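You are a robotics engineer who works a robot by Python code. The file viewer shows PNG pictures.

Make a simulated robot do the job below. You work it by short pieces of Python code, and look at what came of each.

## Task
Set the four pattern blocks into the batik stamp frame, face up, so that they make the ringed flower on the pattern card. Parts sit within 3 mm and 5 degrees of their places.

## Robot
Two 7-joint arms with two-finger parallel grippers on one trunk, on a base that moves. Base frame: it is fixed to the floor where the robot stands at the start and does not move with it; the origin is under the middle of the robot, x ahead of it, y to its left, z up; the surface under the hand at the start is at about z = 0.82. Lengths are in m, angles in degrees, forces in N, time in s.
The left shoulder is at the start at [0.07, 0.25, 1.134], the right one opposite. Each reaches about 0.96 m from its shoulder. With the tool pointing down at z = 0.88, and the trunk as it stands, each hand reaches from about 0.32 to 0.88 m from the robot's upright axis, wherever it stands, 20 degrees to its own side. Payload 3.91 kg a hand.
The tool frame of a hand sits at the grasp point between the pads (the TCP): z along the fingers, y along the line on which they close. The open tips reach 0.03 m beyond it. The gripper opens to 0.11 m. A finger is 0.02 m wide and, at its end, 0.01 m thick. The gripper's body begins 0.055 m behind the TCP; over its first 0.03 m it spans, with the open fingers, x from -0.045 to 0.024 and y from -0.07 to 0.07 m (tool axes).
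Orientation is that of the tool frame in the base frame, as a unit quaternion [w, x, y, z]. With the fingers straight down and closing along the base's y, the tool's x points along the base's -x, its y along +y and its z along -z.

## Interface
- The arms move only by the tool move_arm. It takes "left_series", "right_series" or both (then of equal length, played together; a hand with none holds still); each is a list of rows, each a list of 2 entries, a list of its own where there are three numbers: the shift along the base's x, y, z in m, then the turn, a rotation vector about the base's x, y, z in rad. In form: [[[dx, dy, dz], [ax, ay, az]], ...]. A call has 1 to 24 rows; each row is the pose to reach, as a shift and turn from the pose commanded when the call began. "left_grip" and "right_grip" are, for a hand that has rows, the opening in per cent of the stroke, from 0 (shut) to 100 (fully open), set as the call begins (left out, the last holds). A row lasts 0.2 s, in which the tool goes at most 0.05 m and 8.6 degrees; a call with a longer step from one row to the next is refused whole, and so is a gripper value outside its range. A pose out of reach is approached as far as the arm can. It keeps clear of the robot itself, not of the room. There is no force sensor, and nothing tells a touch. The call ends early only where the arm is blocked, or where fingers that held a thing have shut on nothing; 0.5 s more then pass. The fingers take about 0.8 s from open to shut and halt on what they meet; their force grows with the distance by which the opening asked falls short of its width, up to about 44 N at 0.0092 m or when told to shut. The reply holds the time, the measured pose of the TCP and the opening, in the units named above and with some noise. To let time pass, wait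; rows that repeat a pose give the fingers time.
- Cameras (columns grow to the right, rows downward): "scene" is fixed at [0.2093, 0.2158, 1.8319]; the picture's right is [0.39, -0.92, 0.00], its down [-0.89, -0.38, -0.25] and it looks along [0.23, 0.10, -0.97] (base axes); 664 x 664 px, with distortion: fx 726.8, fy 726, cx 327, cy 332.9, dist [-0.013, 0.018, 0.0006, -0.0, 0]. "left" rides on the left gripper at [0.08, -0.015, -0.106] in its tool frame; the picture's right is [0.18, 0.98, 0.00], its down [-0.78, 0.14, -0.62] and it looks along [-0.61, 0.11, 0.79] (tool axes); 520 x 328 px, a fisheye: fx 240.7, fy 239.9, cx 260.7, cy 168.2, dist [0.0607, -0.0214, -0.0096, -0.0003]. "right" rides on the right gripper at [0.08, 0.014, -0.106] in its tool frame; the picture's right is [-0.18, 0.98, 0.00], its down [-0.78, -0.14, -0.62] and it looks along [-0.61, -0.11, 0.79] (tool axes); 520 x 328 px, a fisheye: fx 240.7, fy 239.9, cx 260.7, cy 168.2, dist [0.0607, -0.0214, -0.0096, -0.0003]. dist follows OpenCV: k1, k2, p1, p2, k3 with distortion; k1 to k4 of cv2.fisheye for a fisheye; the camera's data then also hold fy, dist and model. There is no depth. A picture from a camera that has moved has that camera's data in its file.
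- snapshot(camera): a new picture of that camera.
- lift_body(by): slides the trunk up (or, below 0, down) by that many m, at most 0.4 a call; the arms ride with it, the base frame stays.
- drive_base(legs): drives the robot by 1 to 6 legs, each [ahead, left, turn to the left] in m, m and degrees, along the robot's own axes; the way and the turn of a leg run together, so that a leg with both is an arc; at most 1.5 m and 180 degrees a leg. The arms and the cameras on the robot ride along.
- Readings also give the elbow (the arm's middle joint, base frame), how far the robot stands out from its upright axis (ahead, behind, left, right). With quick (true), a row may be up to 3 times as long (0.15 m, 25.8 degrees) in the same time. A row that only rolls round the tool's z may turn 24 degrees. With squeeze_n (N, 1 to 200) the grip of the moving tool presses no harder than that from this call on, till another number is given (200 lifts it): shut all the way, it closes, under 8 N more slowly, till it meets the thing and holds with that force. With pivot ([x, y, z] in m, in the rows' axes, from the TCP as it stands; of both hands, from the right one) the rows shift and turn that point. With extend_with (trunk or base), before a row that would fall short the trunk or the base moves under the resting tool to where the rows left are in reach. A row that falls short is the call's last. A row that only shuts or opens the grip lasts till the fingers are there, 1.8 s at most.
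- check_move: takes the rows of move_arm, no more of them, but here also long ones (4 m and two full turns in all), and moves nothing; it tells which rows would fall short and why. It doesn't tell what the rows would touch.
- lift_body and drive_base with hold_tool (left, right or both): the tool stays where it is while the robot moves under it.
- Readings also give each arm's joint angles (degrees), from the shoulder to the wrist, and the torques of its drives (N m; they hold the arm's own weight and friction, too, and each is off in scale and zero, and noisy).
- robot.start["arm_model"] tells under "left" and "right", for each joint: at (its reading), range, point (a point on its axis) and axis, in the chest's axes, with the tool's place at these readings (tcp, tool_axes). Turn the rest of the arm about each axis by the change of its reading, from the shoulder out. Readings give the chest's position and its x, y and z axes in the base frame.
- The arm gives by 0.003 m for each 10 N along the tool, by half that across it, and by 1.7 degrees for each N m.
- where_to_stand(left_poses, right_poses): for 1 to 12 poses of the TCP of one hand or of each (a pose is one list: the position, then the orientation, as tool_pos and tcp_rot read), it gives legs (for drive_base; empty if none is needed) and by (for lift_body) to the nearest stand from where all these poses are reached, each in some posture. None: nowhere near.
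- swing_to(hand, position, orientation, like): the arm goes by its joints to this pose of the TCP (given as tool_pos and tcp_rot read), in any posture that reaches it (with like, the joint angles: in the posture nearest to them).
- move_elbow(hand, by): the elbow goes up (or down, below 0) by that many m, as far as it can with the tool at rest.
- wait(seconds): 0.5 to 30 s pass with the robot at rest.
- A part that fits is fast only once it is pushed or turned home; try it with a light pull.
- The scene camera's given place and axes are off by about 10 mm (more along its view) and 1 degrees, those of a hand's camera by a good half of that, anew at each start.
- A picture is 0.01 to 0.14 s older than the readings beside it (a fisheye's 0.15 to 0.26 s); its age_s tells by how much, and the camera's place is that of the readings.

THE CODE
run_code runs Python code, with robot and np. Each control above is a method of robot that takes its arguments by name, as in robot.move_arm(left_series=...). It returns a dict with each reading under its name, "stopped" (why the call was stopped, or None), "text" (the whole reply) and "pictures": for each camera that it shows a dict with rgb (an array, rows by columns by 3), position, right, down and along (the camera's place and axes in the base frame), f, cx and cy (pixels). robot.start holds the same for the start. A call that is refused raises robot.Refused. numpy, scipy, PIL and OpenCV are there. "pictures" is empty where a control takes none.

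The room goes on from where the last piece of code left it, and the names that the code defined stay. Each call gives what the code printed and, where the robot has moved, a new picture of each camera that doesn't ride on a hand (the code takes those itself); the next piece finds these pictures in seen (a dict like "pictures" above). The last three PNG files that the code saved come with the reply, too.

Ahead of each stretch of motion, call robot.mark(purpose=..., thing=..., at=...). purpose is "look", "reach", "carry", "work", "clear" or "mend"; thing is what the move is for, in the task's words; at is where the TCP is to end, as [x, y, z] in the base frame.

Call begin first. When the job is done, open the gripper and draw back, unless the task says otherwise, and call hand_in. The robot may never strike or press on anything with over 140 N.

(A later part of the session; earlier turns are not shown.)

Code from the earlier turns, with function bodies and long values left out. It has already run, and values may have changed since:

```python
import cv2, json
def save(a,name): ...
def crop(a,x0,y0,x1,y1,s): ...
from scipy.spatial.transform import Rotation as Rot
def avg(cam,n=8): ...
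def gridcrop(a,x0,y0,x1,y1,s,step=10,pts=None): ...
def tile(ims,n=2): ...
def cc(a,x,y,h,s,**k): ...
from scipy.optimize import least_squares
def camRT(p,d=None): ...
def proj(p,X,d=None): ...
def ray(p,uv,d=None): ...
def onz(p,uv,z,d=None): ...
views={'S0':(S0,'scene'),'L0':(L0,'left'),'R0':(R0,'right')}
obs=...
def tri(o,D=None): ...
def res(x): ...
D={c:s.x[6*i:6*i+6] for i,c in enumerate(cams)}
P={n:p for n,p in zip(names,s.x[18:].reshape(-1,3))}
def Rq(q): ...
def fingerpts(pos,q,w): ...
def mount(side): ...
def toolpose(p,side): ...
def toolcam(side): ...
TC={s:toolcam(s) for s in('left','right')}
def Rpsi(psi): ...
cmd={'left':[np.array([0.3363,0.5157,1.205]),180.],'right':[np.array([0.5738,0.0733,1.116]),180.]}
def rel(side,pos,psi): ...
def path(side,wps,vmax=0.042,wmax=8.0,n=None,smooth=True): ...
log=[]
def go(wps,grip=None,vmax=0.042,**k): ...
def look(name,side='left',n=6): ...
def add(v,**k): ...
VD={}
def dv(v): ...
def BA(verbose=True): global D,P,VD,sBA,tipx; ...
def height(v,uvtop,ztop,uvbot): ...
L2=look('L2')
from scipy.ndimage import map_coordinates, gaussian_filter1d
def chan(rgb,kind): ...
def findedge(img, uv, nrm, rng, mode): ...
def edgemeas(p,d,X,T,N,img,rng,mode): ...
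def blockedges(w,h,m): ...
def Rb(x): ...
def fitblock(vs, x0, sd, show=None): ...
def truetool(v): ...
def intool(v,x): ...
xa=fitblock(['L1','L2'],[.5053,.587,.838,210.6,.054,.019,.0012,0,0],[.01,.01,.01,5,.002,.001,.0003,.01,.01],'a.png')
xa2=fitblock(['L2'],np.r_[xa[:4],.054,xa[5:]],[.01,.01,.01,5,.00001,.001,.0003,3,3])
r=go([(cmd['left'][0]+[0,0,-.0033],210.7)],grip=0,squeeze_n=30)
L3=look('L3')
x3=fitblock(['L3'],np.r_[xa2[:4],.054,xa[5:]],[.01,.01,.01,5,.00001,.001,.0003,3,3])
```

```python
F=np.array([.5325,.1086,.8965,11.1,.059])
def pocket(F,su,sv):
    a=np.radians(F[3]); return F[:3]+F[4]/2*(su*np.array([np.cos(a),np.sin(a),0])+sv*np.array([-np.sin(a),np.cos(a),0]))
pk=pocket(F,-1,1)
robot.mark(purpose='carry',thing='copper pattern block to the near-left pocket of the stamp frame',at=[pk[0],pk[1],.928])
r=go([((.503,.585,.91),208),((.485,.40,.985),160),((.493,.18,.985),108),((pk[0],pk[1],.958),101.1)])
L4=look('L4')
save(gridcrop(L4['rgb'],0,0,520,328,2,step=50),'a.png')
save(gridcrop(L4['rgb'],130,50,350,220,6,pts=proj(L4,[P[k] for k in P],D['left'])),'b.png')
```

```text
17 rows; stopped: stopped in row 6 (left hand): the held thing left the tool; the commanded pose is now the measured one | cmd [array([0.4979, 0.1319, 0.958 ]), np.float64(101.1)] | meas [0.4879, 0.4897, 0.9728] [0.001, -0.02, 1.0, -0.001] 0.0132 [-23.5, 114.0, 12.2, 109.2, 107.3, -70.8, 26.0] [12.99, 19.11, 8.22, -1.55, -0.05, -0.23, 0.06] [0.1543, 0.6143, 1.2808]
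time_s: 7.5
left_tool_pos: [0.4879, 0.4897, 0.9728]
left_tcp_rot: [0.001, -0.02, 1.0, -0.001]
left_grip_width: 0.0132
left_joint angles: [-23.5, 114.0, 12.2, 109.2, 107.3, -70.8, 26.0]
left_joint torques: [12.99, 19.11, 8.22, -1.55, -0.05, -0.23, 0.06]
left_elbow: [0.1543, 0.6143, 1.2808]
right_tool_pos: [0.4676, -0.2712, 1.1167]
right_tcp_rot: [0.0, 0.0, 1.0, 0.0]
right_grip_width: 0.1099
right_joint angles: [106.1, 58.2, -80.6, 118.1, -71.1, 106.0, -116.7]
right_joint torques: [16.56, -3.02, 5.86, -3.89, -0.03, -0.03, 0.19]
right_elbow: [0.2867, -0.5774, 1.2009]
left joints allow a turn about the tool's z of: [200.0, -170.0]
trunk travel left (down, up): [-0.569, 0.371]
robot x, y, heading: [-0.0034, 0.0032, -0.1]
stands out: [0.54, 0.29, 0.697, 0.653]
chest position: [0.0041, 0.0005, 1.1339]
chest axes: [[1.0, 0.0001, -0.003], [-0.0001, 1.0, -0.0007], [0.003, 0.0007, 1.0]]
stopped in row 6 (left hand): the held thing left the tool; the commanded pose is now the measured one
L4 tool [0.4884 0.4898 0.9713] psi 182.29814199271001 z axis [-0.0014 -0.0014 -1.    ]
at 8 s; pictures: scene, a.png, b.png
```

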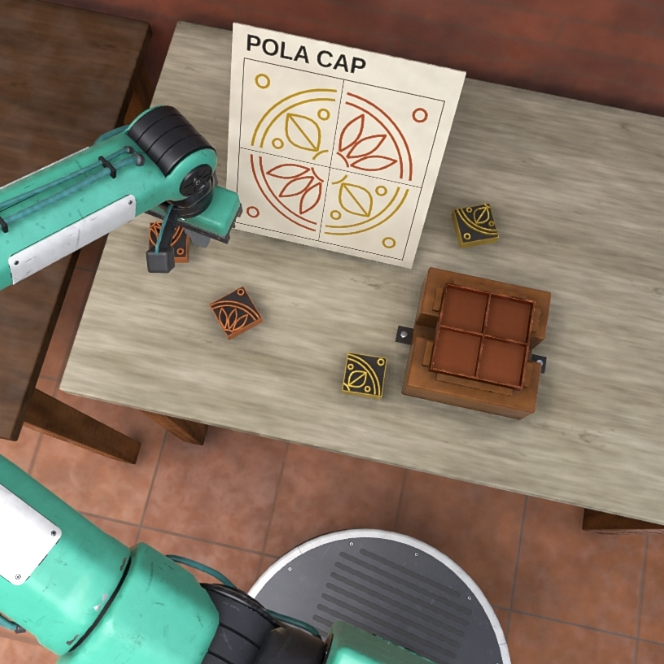

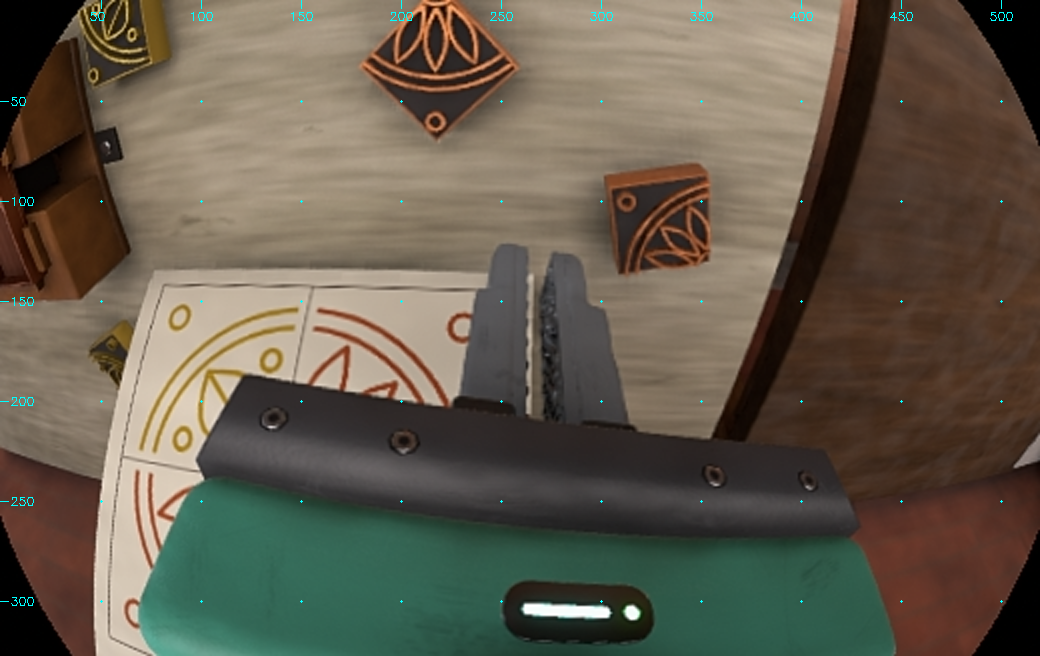

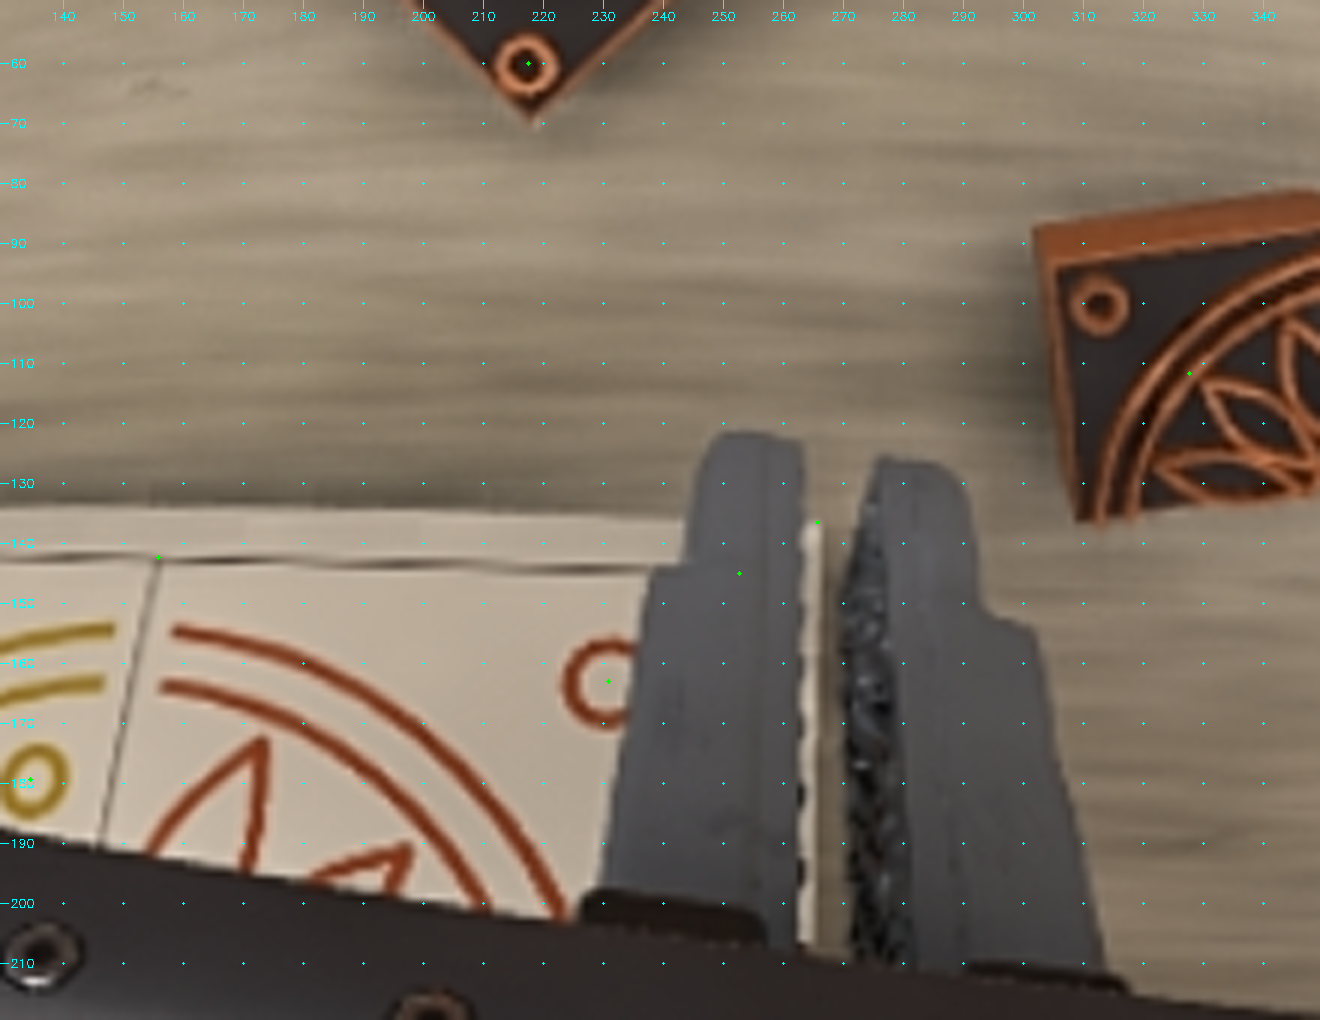

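```python
cmd['left']=[np.array([.4882,.4898,.972]),182.3]
def go(wps,grip=None,vmax=0.042,wmax=8.0,hold=0,**k):
    rows,out=path('left',wps,vmax=vmax,wmax=wmax); rows+=[rows[-1]]*hold
    if grip is not None: k['left_grip']=grip
    r=robot.move_arm(left_series=rows,**k)
    cmd['left']=[out[-1,:3].copy(),out[-1,3]]
    if r['stopped']:
        Rt=Rq(r['left_tcp_rot']); cmd['left']=[np.array(r['left_tool_pos']),np.degrees(np.arctan2(Rt[1,0],Rt[0,0]))%360]
    log.append(r)
    print(len(rows),'rows; t',r['time_s'],'stopped:',r['stopped'],'| cmd',cmd['left'],'| meas',r['left_tool_pos'],r['left_tcp_rot'],r['left_grip_width'],r['left_joint angles'],r['left_joint torques'],r['left_elbow'])
    if 'short' in r['text']: print(r['text'])
    return r
X=onz(L4,[(304,93),(355,86),(355,131),(308.5,136.5)],.837,dv('L4'));e=np.roll(X,-1,0)-X
print(X.mean(0),np.linalg.norm(e,axis=1),np.degrees(np.arctan2(e[:,1],e[:,0]))%90)
ya=180+np.mean(np.degrees(np.arctan2(e[:,1],e[:,0]))%90)
x4=fitblock(['L4'],[*X.mean(0),ya,.055,.019,.0012,0,0],[.01,.01,.0005,5,.00001,.0005,.0003,.01,.01],'a.png')
save(gridcrop(L4['rgb'],0,0,270,328,4,pts=proj(L4,[P[k] for k in P],D['left'])),'b.png')
save(gridcrop(L4['rgb'],235,110,310,170,14),'c.png')
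```

```text
[0.5003 0.5675 0.837 ] [0.0558 0.0564 0.0564 0.0545] [24.4732 24.3871 22.5044 23.8461]
block ['L4'] [  0.5006   0.5671   0.8368 204.2214   0.055    0.0191   0.0013  -0.0001   0.0001] med 0.2 127
at 8 s; pictures: a.png, b.png, c.png
```

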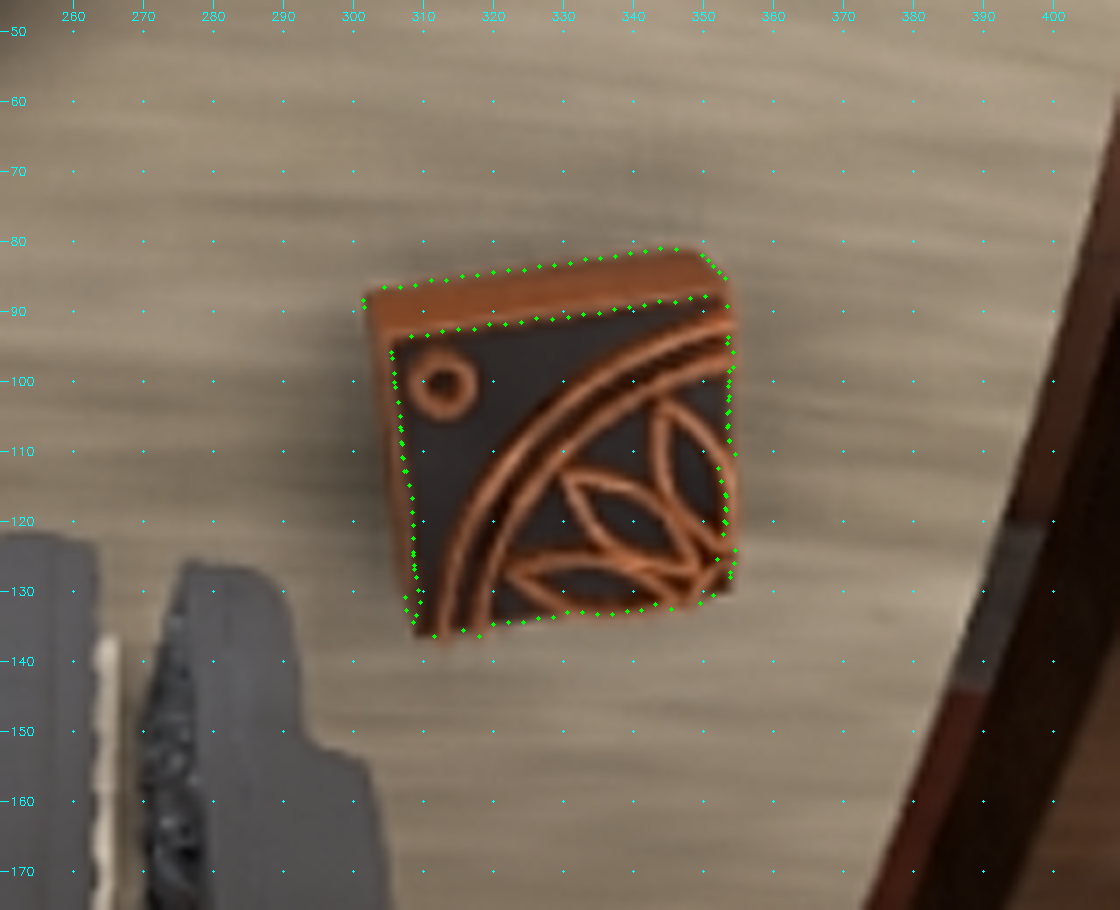

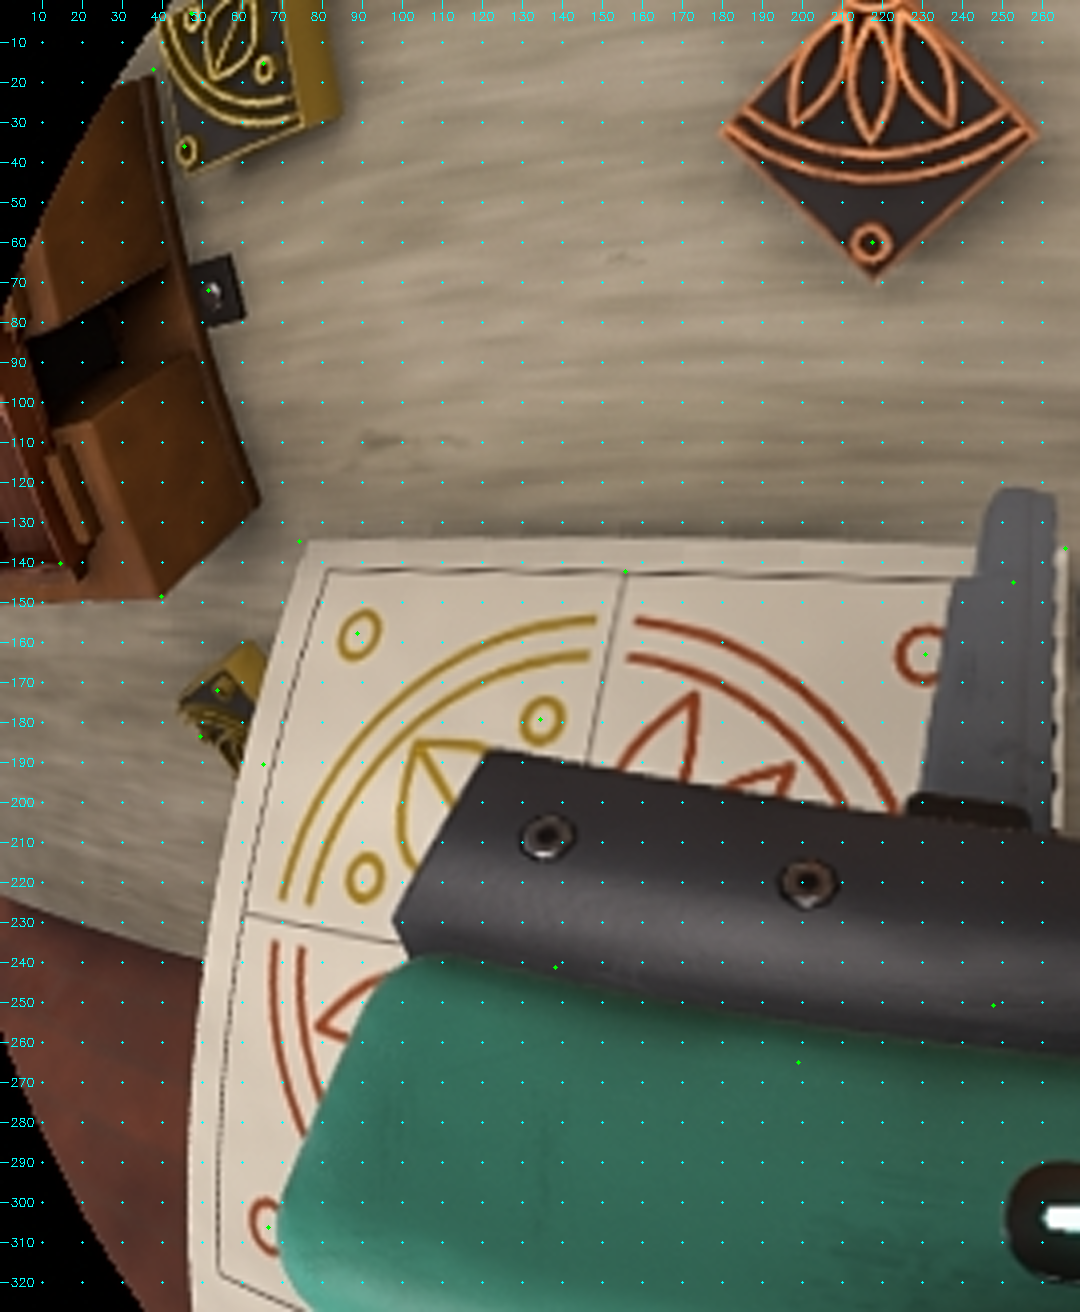

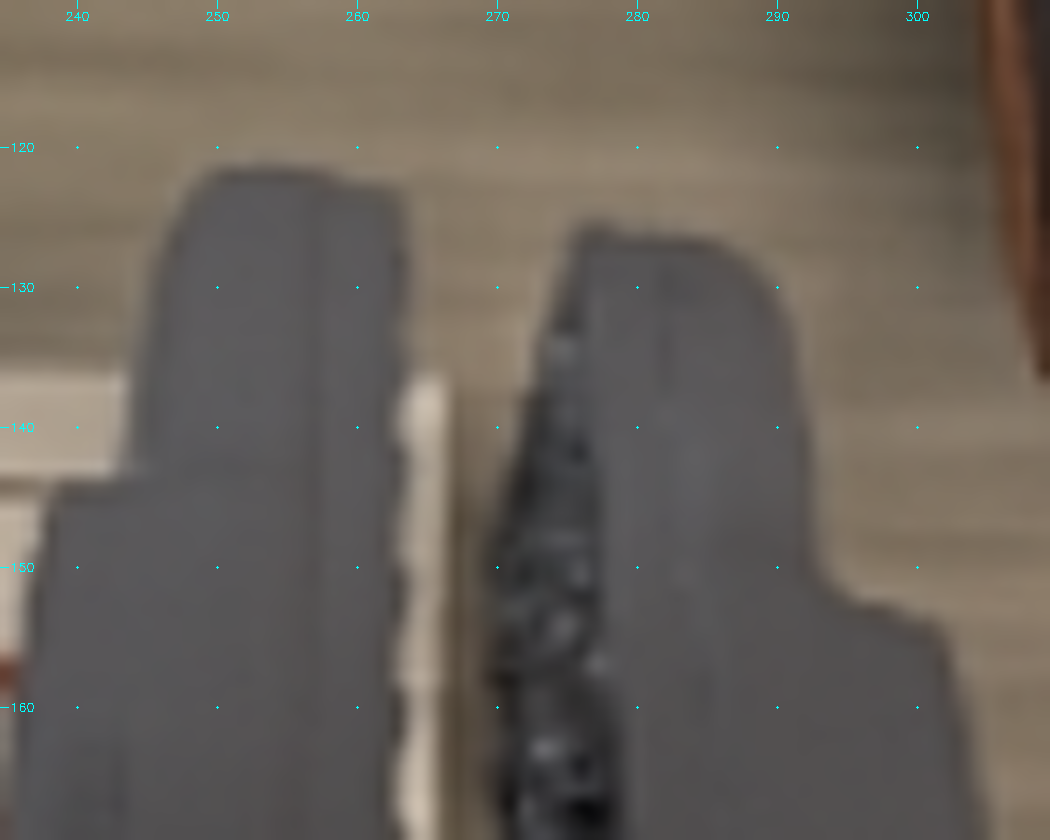

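```python
add('L4',Br=(217.2,60.2),kfB=(155.8,142.9),ks2=(135.2,179.6),kBL=(230.8,163.2),kcBL=(266.5,136.2),kBR=(89.4,158.2),Cr=(45.9,37.2),Cs1=(65.2,16.7),wFL=(39.5,149.3),Dr=(54.8,171.3))
BA(False)
x4=fitblock(['L4'],x4,[.01,.01,.0005,5,.00001,.0005,.0003,.01,.01])
print(P['Ar'],P['kcBL'],P['Fc'])
robot.mark(purpose='mend',thing='copper pattern block that slipped from the fingers',at=[x4[0],x4[1],.8555])
r=go([((x4[0],x4[1],.905),x4[3]),((x4[0],x4[1],.8555),x4[3])],grip=70,vmax=.028,squeeze_n=200)
L5=look('L5')
x5=fitblock(['L5'],x4,[.01,.01,.01,5,.00001,.001,.0003,.3,.3],'a.png');intool('L5',x5)
```

```text
{'scene': array([ 0.0025, -0.0073,  0.0185,  0.0027,  0.0192, -0.014 ]), 'left': array([-0.0024, -0.0003, -0.0006, -0.0081, -0.0072, -0.0115]), 'right': array([-0.0013,  0.0066, -0.0074,  0.0205, -0.0039, -0.0031])} 0.009491983933651027 59.03294992556253 
 {'L0': array([ 0.0005, -0.0003, -0.0003,  0.0004,  0.0004, -0.0004]), 'R0': array([ 0.0011, -0.0002, -0.0007,  0.0006,  0.0008, -0.    ]), 'L1': array([-0.0005, -0.0001,  0.0006,  0.    ,  0.0001, -0.0001]), 'R1': array([-0.0006, -0.0001,  0.0005, -0.0002, -0.0007, -0.0003]), 'L2': array([-0.0008,  0.0003, -0.0005, -0.0002, -0.0003, -0.    ]), 'L4': array([ 0.0001, -0.0002, -0.0002, -0.0003, -0.0005,  0.0005])} 
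 sd left [0.0004 0.0004 0.0005 0.0022 0.0021 0.0017]
block ['L4'] [  0.5008   0.567    0.8367 204.169    0.055    0.0192   0.0013  -0.0002   0.0001] med 0.18 125
[0.4992 0.5616 0.8412] [0.5587 0.5068 0.8196] [0.5326 0.1083 0.897 ]
8 rows; t 10.0 stopped: None | cmd [array([0.5008, 0.567 , 0.8555]), np.float64(204.16903146427296)] | meas [0.5002, 0.5658, 0.8563] [0.002, -0.21, 0.978, -0.002] 0.0765 [-39.9, 111.8, 11.0, 97.6, 104.8, -57.8, 37.3] [14.85, 16.68, 6.95, -0.53, -0.2, -0.17, 0.16] [0.1834, 0.618, 1.2383]
L5 tool [0.4995 0.567  0.8553] psi 204.1267682258207 z axis [ 0.0039 -0.0024 -1.    ]
block ['L5'] [  0.5001   0.5675   0.8371 204.1903   0.055    0.019    0.0013   0.0194  -0.0222] med 0.18 112
in tool [-0.0007  0.0003  0.0181] yaw 0.06 grip depth 0.0119
at 10 s; pictures: scene, a.png
```

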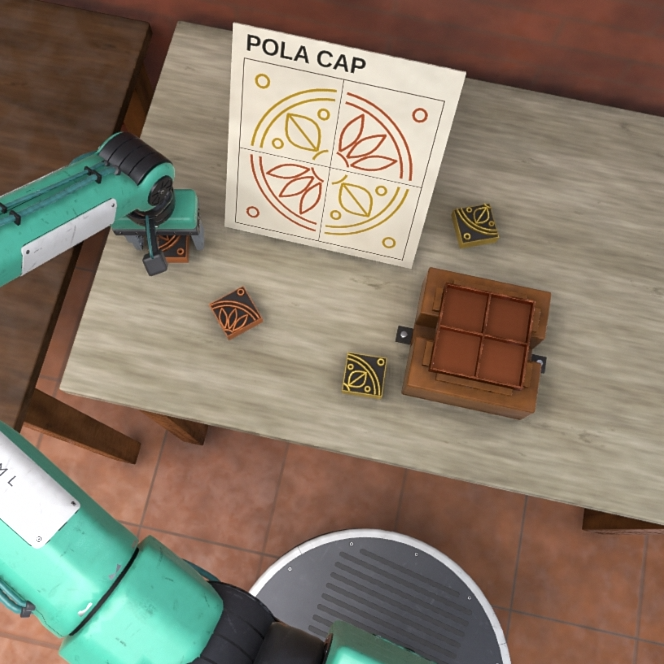

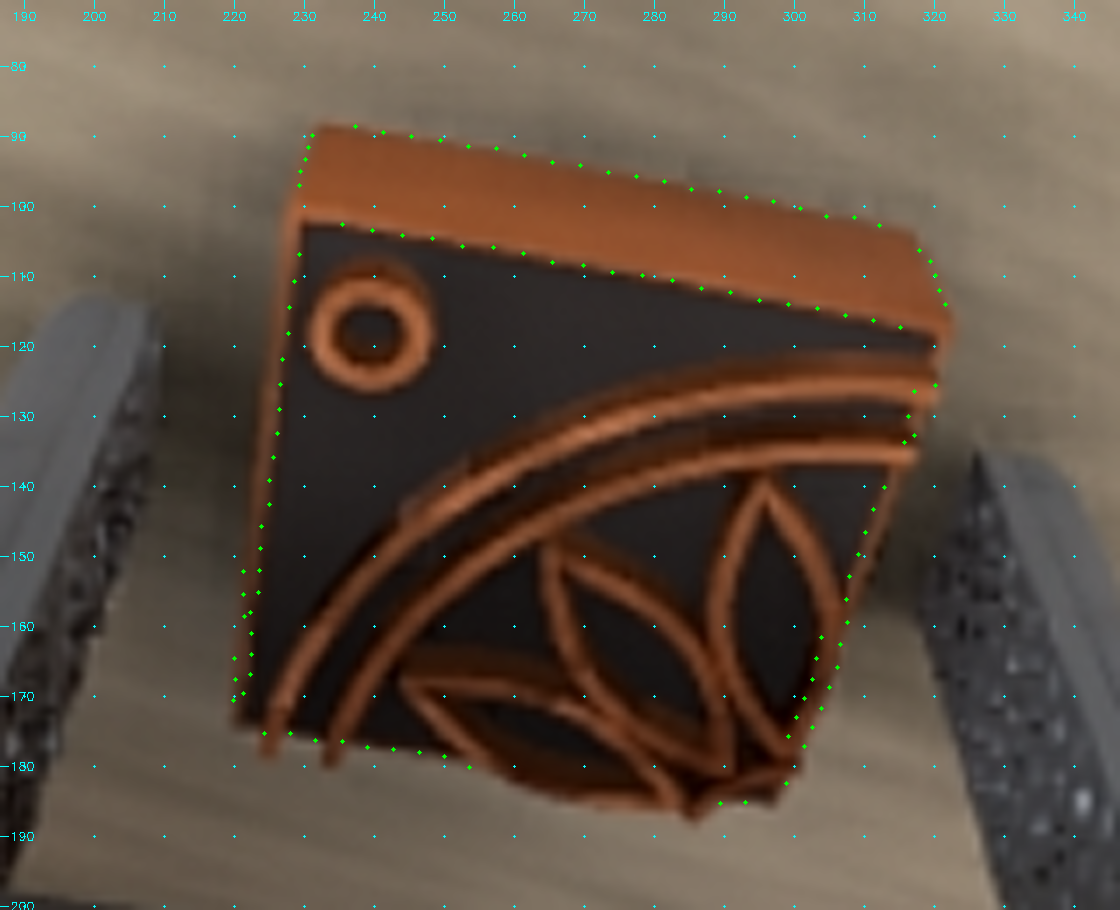

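```python
def grip(g,**k):
    r=robot.move_arm(left_series=[[[0,0,0],[0,0,0]]],left_grip=g,**k); log.append(r)
    print('grip t',r['time_s'],r['stopped'],r['left_grip_width'],r['left_tool_pos'],r['left_joint torques']); return r
grip(0)
L6=look('L6')
x6=fitblock(['L6'],x5,[.01,.01,.01,5,.00001,.001,.0003,3,3]);intool('L6',x6)
r=go([(cmd['left'][0]+[0,0,.025],cmd['left'][1])],vmax=.012)
L7=look('L7')
x7=fitblock(['L7'],x6+np.r_[0,0,.025,np.zeros(6)],[.01,.01,.01,5,.00001,.001,.0003,3,3]);intool('L7',x7)
save(np.hstack([gridcrop(L6['rgb'],190,70,350,210,5),gridcrop(L7['rgb'],190,70,350,210,5)]),'a.png')
```

```text
grip t 11.0 None 0.0537 [0.5002, 0.5667, 0.8561] [14.05, 17.15, 7.39, -1.11, -0.13, -0.11, 0.1]
L6 tool [0.4987 0.5668 0.8551] psi 204.03894048720232 z axis [ 0.002 -0.005 -1.   ]
block ['L6'] [  0.4992   0.5672   0.8373 204.0613   0.055    0.0191   0.0012  -0.1065   0.0167] med 0.19 119
in tool [-0.0007  0.0003  0.0178] yaw 0.02 grip depth 0.0122
4 rows; t 12.1 stopped: None | cmd [array([0.5008, 0.567 , 0.8805]), np.float64(204.16903146427296)] | meas [0.5005, 0.5658, 0.8819] [0.001, -0.209, 0.978, -0.001] 0.0537 [-35.3, 111.4, 10.2, 98.3, 105.3, -61.5, 37.1] [14.12, 19.07, 7.73, -0.96, -0.13, -0.24, 0.13] [0.1731, 0.62, 1.2468]
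L7 tool [0.4998 0.5662 0.8818] psi 204.1208791079514 z axis [ 0.0019 -0.002  -1.    ]
block ['L7'] [  0.5004   0.5667   0.864  204.3145   0.055    0.0191   0.0012   0.0657  -0.4601] med 0.2 119
in tool [-0.0007  0.0003  0.0179] yaw 0.19 grip depth 0.0121
at 12 s; pictures: scene, a.png
```

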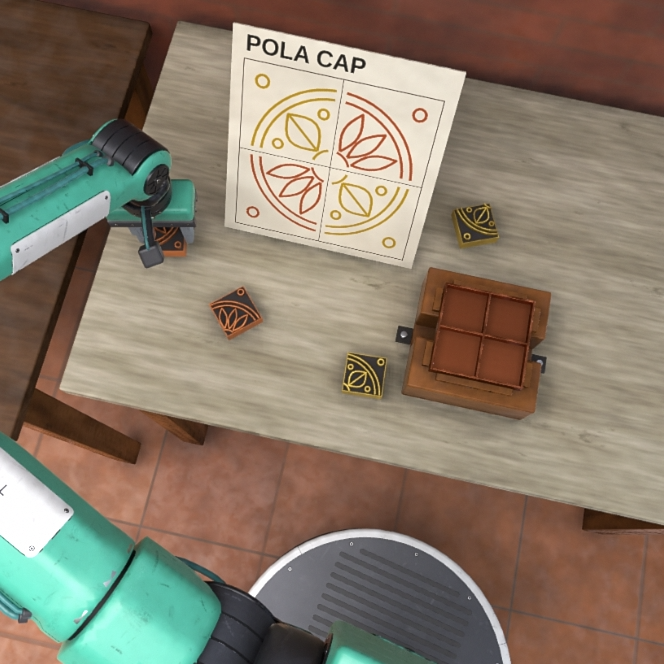

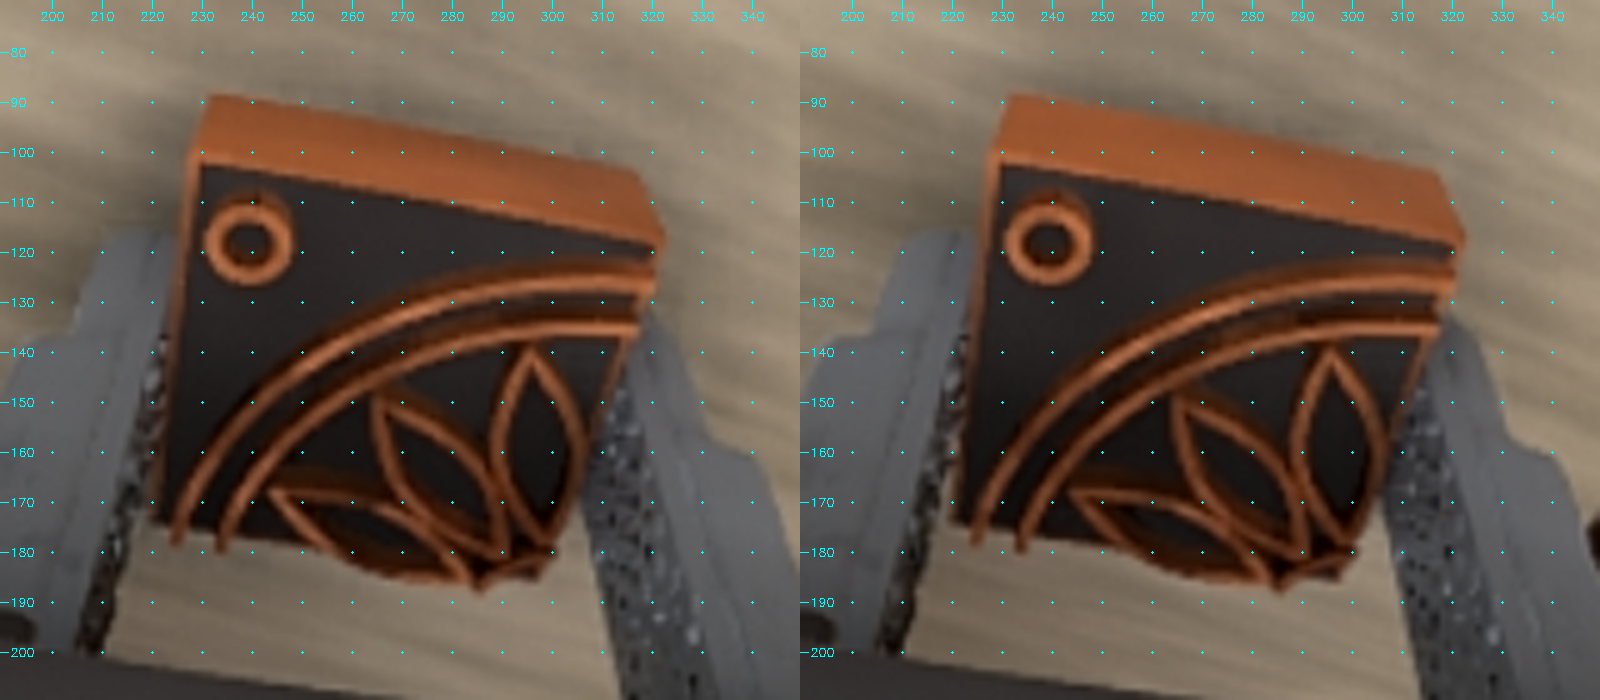

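```python
robot.mark(purpose='carry',thing='copper pattern block to the near-left pocket of the stamp frame',at=[pk[0],pk[1],.928])
r=go([((.497,.51,.925),192),((.492,.26,.968),130),((pk[0],pk[1],.952),101.1)],vmax=.032,wmax=7)
L8=look('L8')
save(gridcrop(L8['rgb'],0,0,520,328,2,step=50),'a.png')
save(gridcrop(L8['rgb'],200,50,420,240,6,pts=proj(L8,[P[k] for k in P],D['left'])),'b.png')
```

```text
18 rows; t 16.9 stopped: None | cmd [array([0.4979, 0.1319, 0.952 ]), np.float64(101.10000000000001)] | meas [0.4991, 0.1306, 0.9515] [-0.001, 0.635, 0.772, 0.0] 0.0537 [-62.8, 146.6, 58.9, 116.3, 104.7, -67.2, -5.2] [22.14, 1.74, 7.83, -1.33, -0.2, -0.09, 0.1] [0.3795, 0.4579, 1.2817]
L8 tool [0.498  0.1314 0.9516] psi 101.04261029220304 z axis [-0.0024  0.0012 -1.    ]
at 17 s; pictures: scene, a.png, b.png
```

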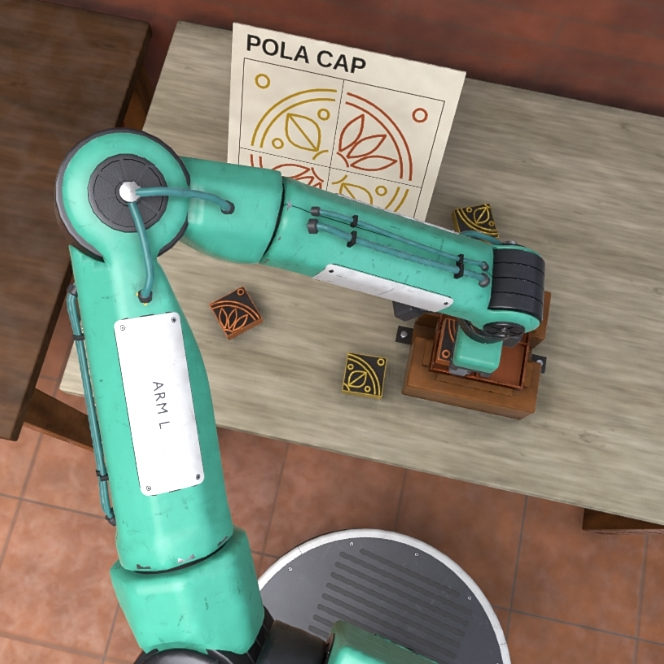

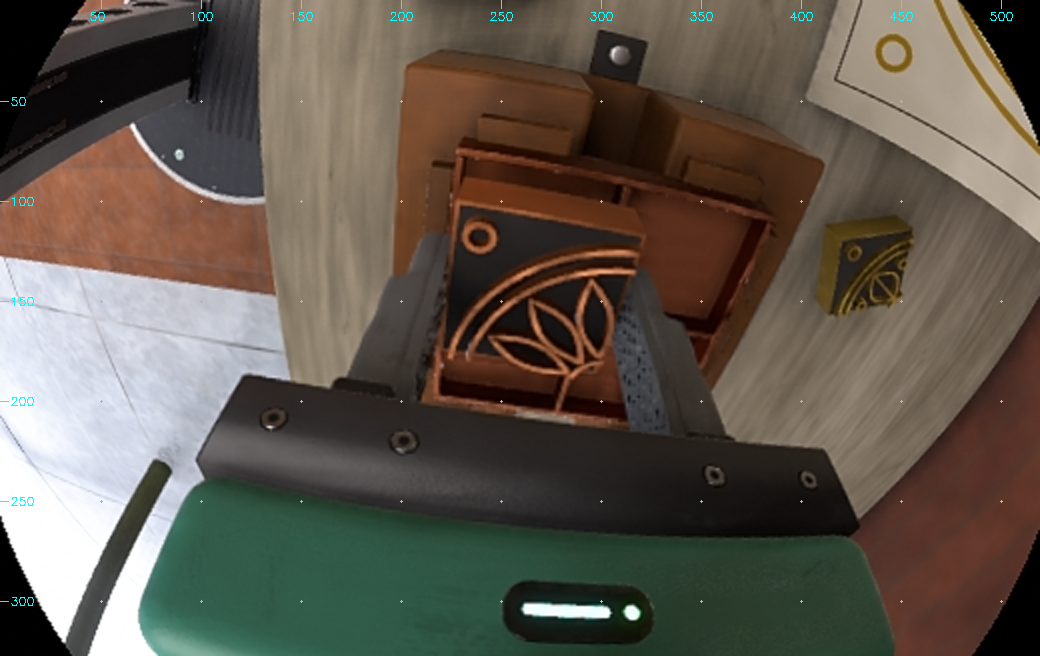

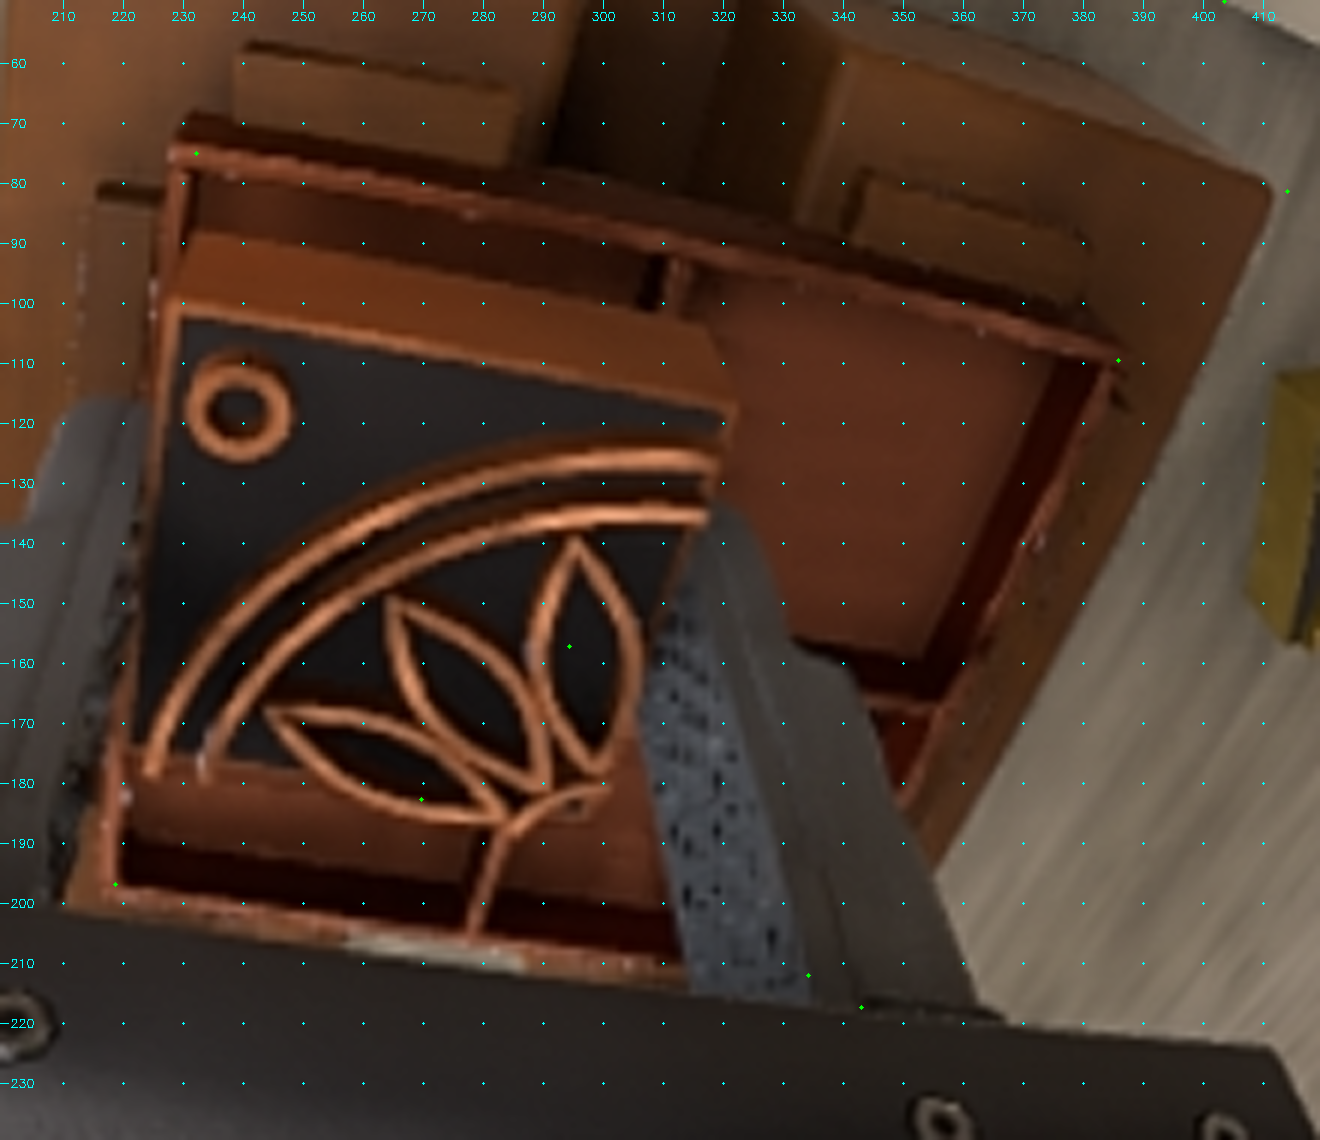

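```python
def framelines(F):
    a=np.radians(F[3]); u=np.array([np.cos(a),np.sin(a),0]); v=np.array([-u[1],u[0],0]); Ls=[]
    s=np.r_[np.linspace(-.93,-.07,20),np.linspace(.07,.93,20)][:,None]
    for k in(-1,0,1):
        Ls.append((F[:3]+F[4]*(k*u+s*v),v,u)); Ls.append((F[:3]+F[4]*(k*v+s*u),u,v))
    return Ls
def boxpts(x,top=.0045):
    a=x[4]/2; return np.array([[i*a,j*a,z] for i in(-1,0,1) for j in(-1,0,1) for z in(top,-x[5])])@Rb(x).T+x[:3]
def occl(v,blocks,w):
    m=np.zeros((328,520),np.uint8); p=views[v][0]
    cv2.fillPoly(m,[np.array([(120,186),(260,205),(413,223),(430,262),(450,328),(65,328),(97,228)],np.int32)],1)
    for sy in(-1,1):
        f=[[sx*.0105,sy*(w/2+t),z] for sx in(-1,1) for t,z in((0,.031),(.01,.031),(.015,.005),(.017,-.055),(0,-.055))]
        cv2.fillConvexPoly(m,cv2.convexHull(proj(TC['left'],f,D['left']).round().astype(np.int32)),1)
    for x in blocks: cv2.fillConvexPoly(m,cv2.convexHull(proj(p,boxpts(x),dv(v)).round().astype(np.int32)),1)
    return cv2.dilate(m,np.ones((5,5),np.uint8))
def fitframe(v,F0,sd,blocks,w=.054,show=None):
    p=views[v][0]; F0=np.array(F0,float); x=F0.copy(); img=chan(p['rgb'],'Y')
    m=occl(v,blocks,w) if views[v][1]=='left' else np.zeros(img.shape,np.uint8)
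    for rng in(3,1.5,1.2):
        M=[]
        for X,T,N in framelines(x):
            q,n,g=edgemeas(p,dv(v),X,T,N,cv2.GaussianBlur(img,(0,0),.7),rng,'ridge'); uv=proj(p,X,dv(v)).round().astype(int)
            M.append((q,n,(g>2)&(m[uv[:,1].clip(0,m.shape[0]-1),uv[:,0].clip(0,m.shape[1]-1)]==0)))
        def res(x): return [((proj(p,L[0],dv(v))-q)*n).sum(1)[ok] for L,(q,n,ok) in zip(framelines(x),M)]
        fs=rng/3
        def rr(x):
            e=np.concatenate(res(x)); return np.r_[np.sign(e)*fs*np.sqrt(np.log1p((e/fs)**2))/.5,(x-F0)/sd]
        x=least_squares(rr,x,x_scale=[.001,.001,.001,1,.001]).x
    print('frame',v,x,[(len(e),round(float(np.median(e)),2)) for e in res(x) if len(e)])
    if show:
        pts=np.vstack([q[ok] for q,n,ok in M]); c=proj(p,x[:3],dv(v))[0].astype(int)
        save(gridcrop(p['rgb'],max(0,c[0]-110),max(0,c[1]-105),min(520,c[0]+110),c[1]+85,6,pts=pts),show)
    return x
def heldguess(v,depth):
    Rt,tt=truetool(v); return np.r_[tt+Rt@[0,0,.03-depth],np.degrees(np.arctan2(Rt[1,0],Rt[0,0])),.055,.019,.0012,0,0]
x8=fitblock(['L8'],heldguess('L8',.012),[.01,.01,.01,5,.00001,.0003,.0003,3,3],'a.png');o8,a8=intool('L8',x8)
F8=fitframe('L8',F,[.01,.01,.00001,5,.01],[x8],show='b.png')
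for v in['S0','R0']: fitframe(v,F,[.01,.01,.00001,5,.01],[])
save(gridcrop(L8['rgb'],285,5,475,170,6,pts=proj(L8,[P[k] for k in P],D['left'])),'c.png')
```

```text
block ['L8'] [  0.4995   0.1282   0.9293 100.8232   0.055    0.019    0.0003  -0.3932   0.5036] med 0.2 94
in tool [-0.0034  0.0009  0.0223] yaw -0.22 grip depth 0.0077
frame L8 [ 0.5319  0.1078  0.8965 11.3586  0.0594] [(11, -0.06), (9, -0.08), (2, 0.52), (23, 0.02), (40, 0.01)]
frame S0 [ 0.5334  0.1081  0.8965 11.4491  0.0594] [(40, -0.1), (40, 0.09), (40, 0.01), (40, -0.01), (40, 0.11), (39, -0.11)]
frame R0 [ 0.5331  0.109   0.8965 11.6151  0.0596] [(11, -0.09), (40, 0.2), (40, -0.18), (29, -0.2), (38, 0.31), (29, -0.09)]
at 17 s; pictures: a.png, b.png, c.png
```

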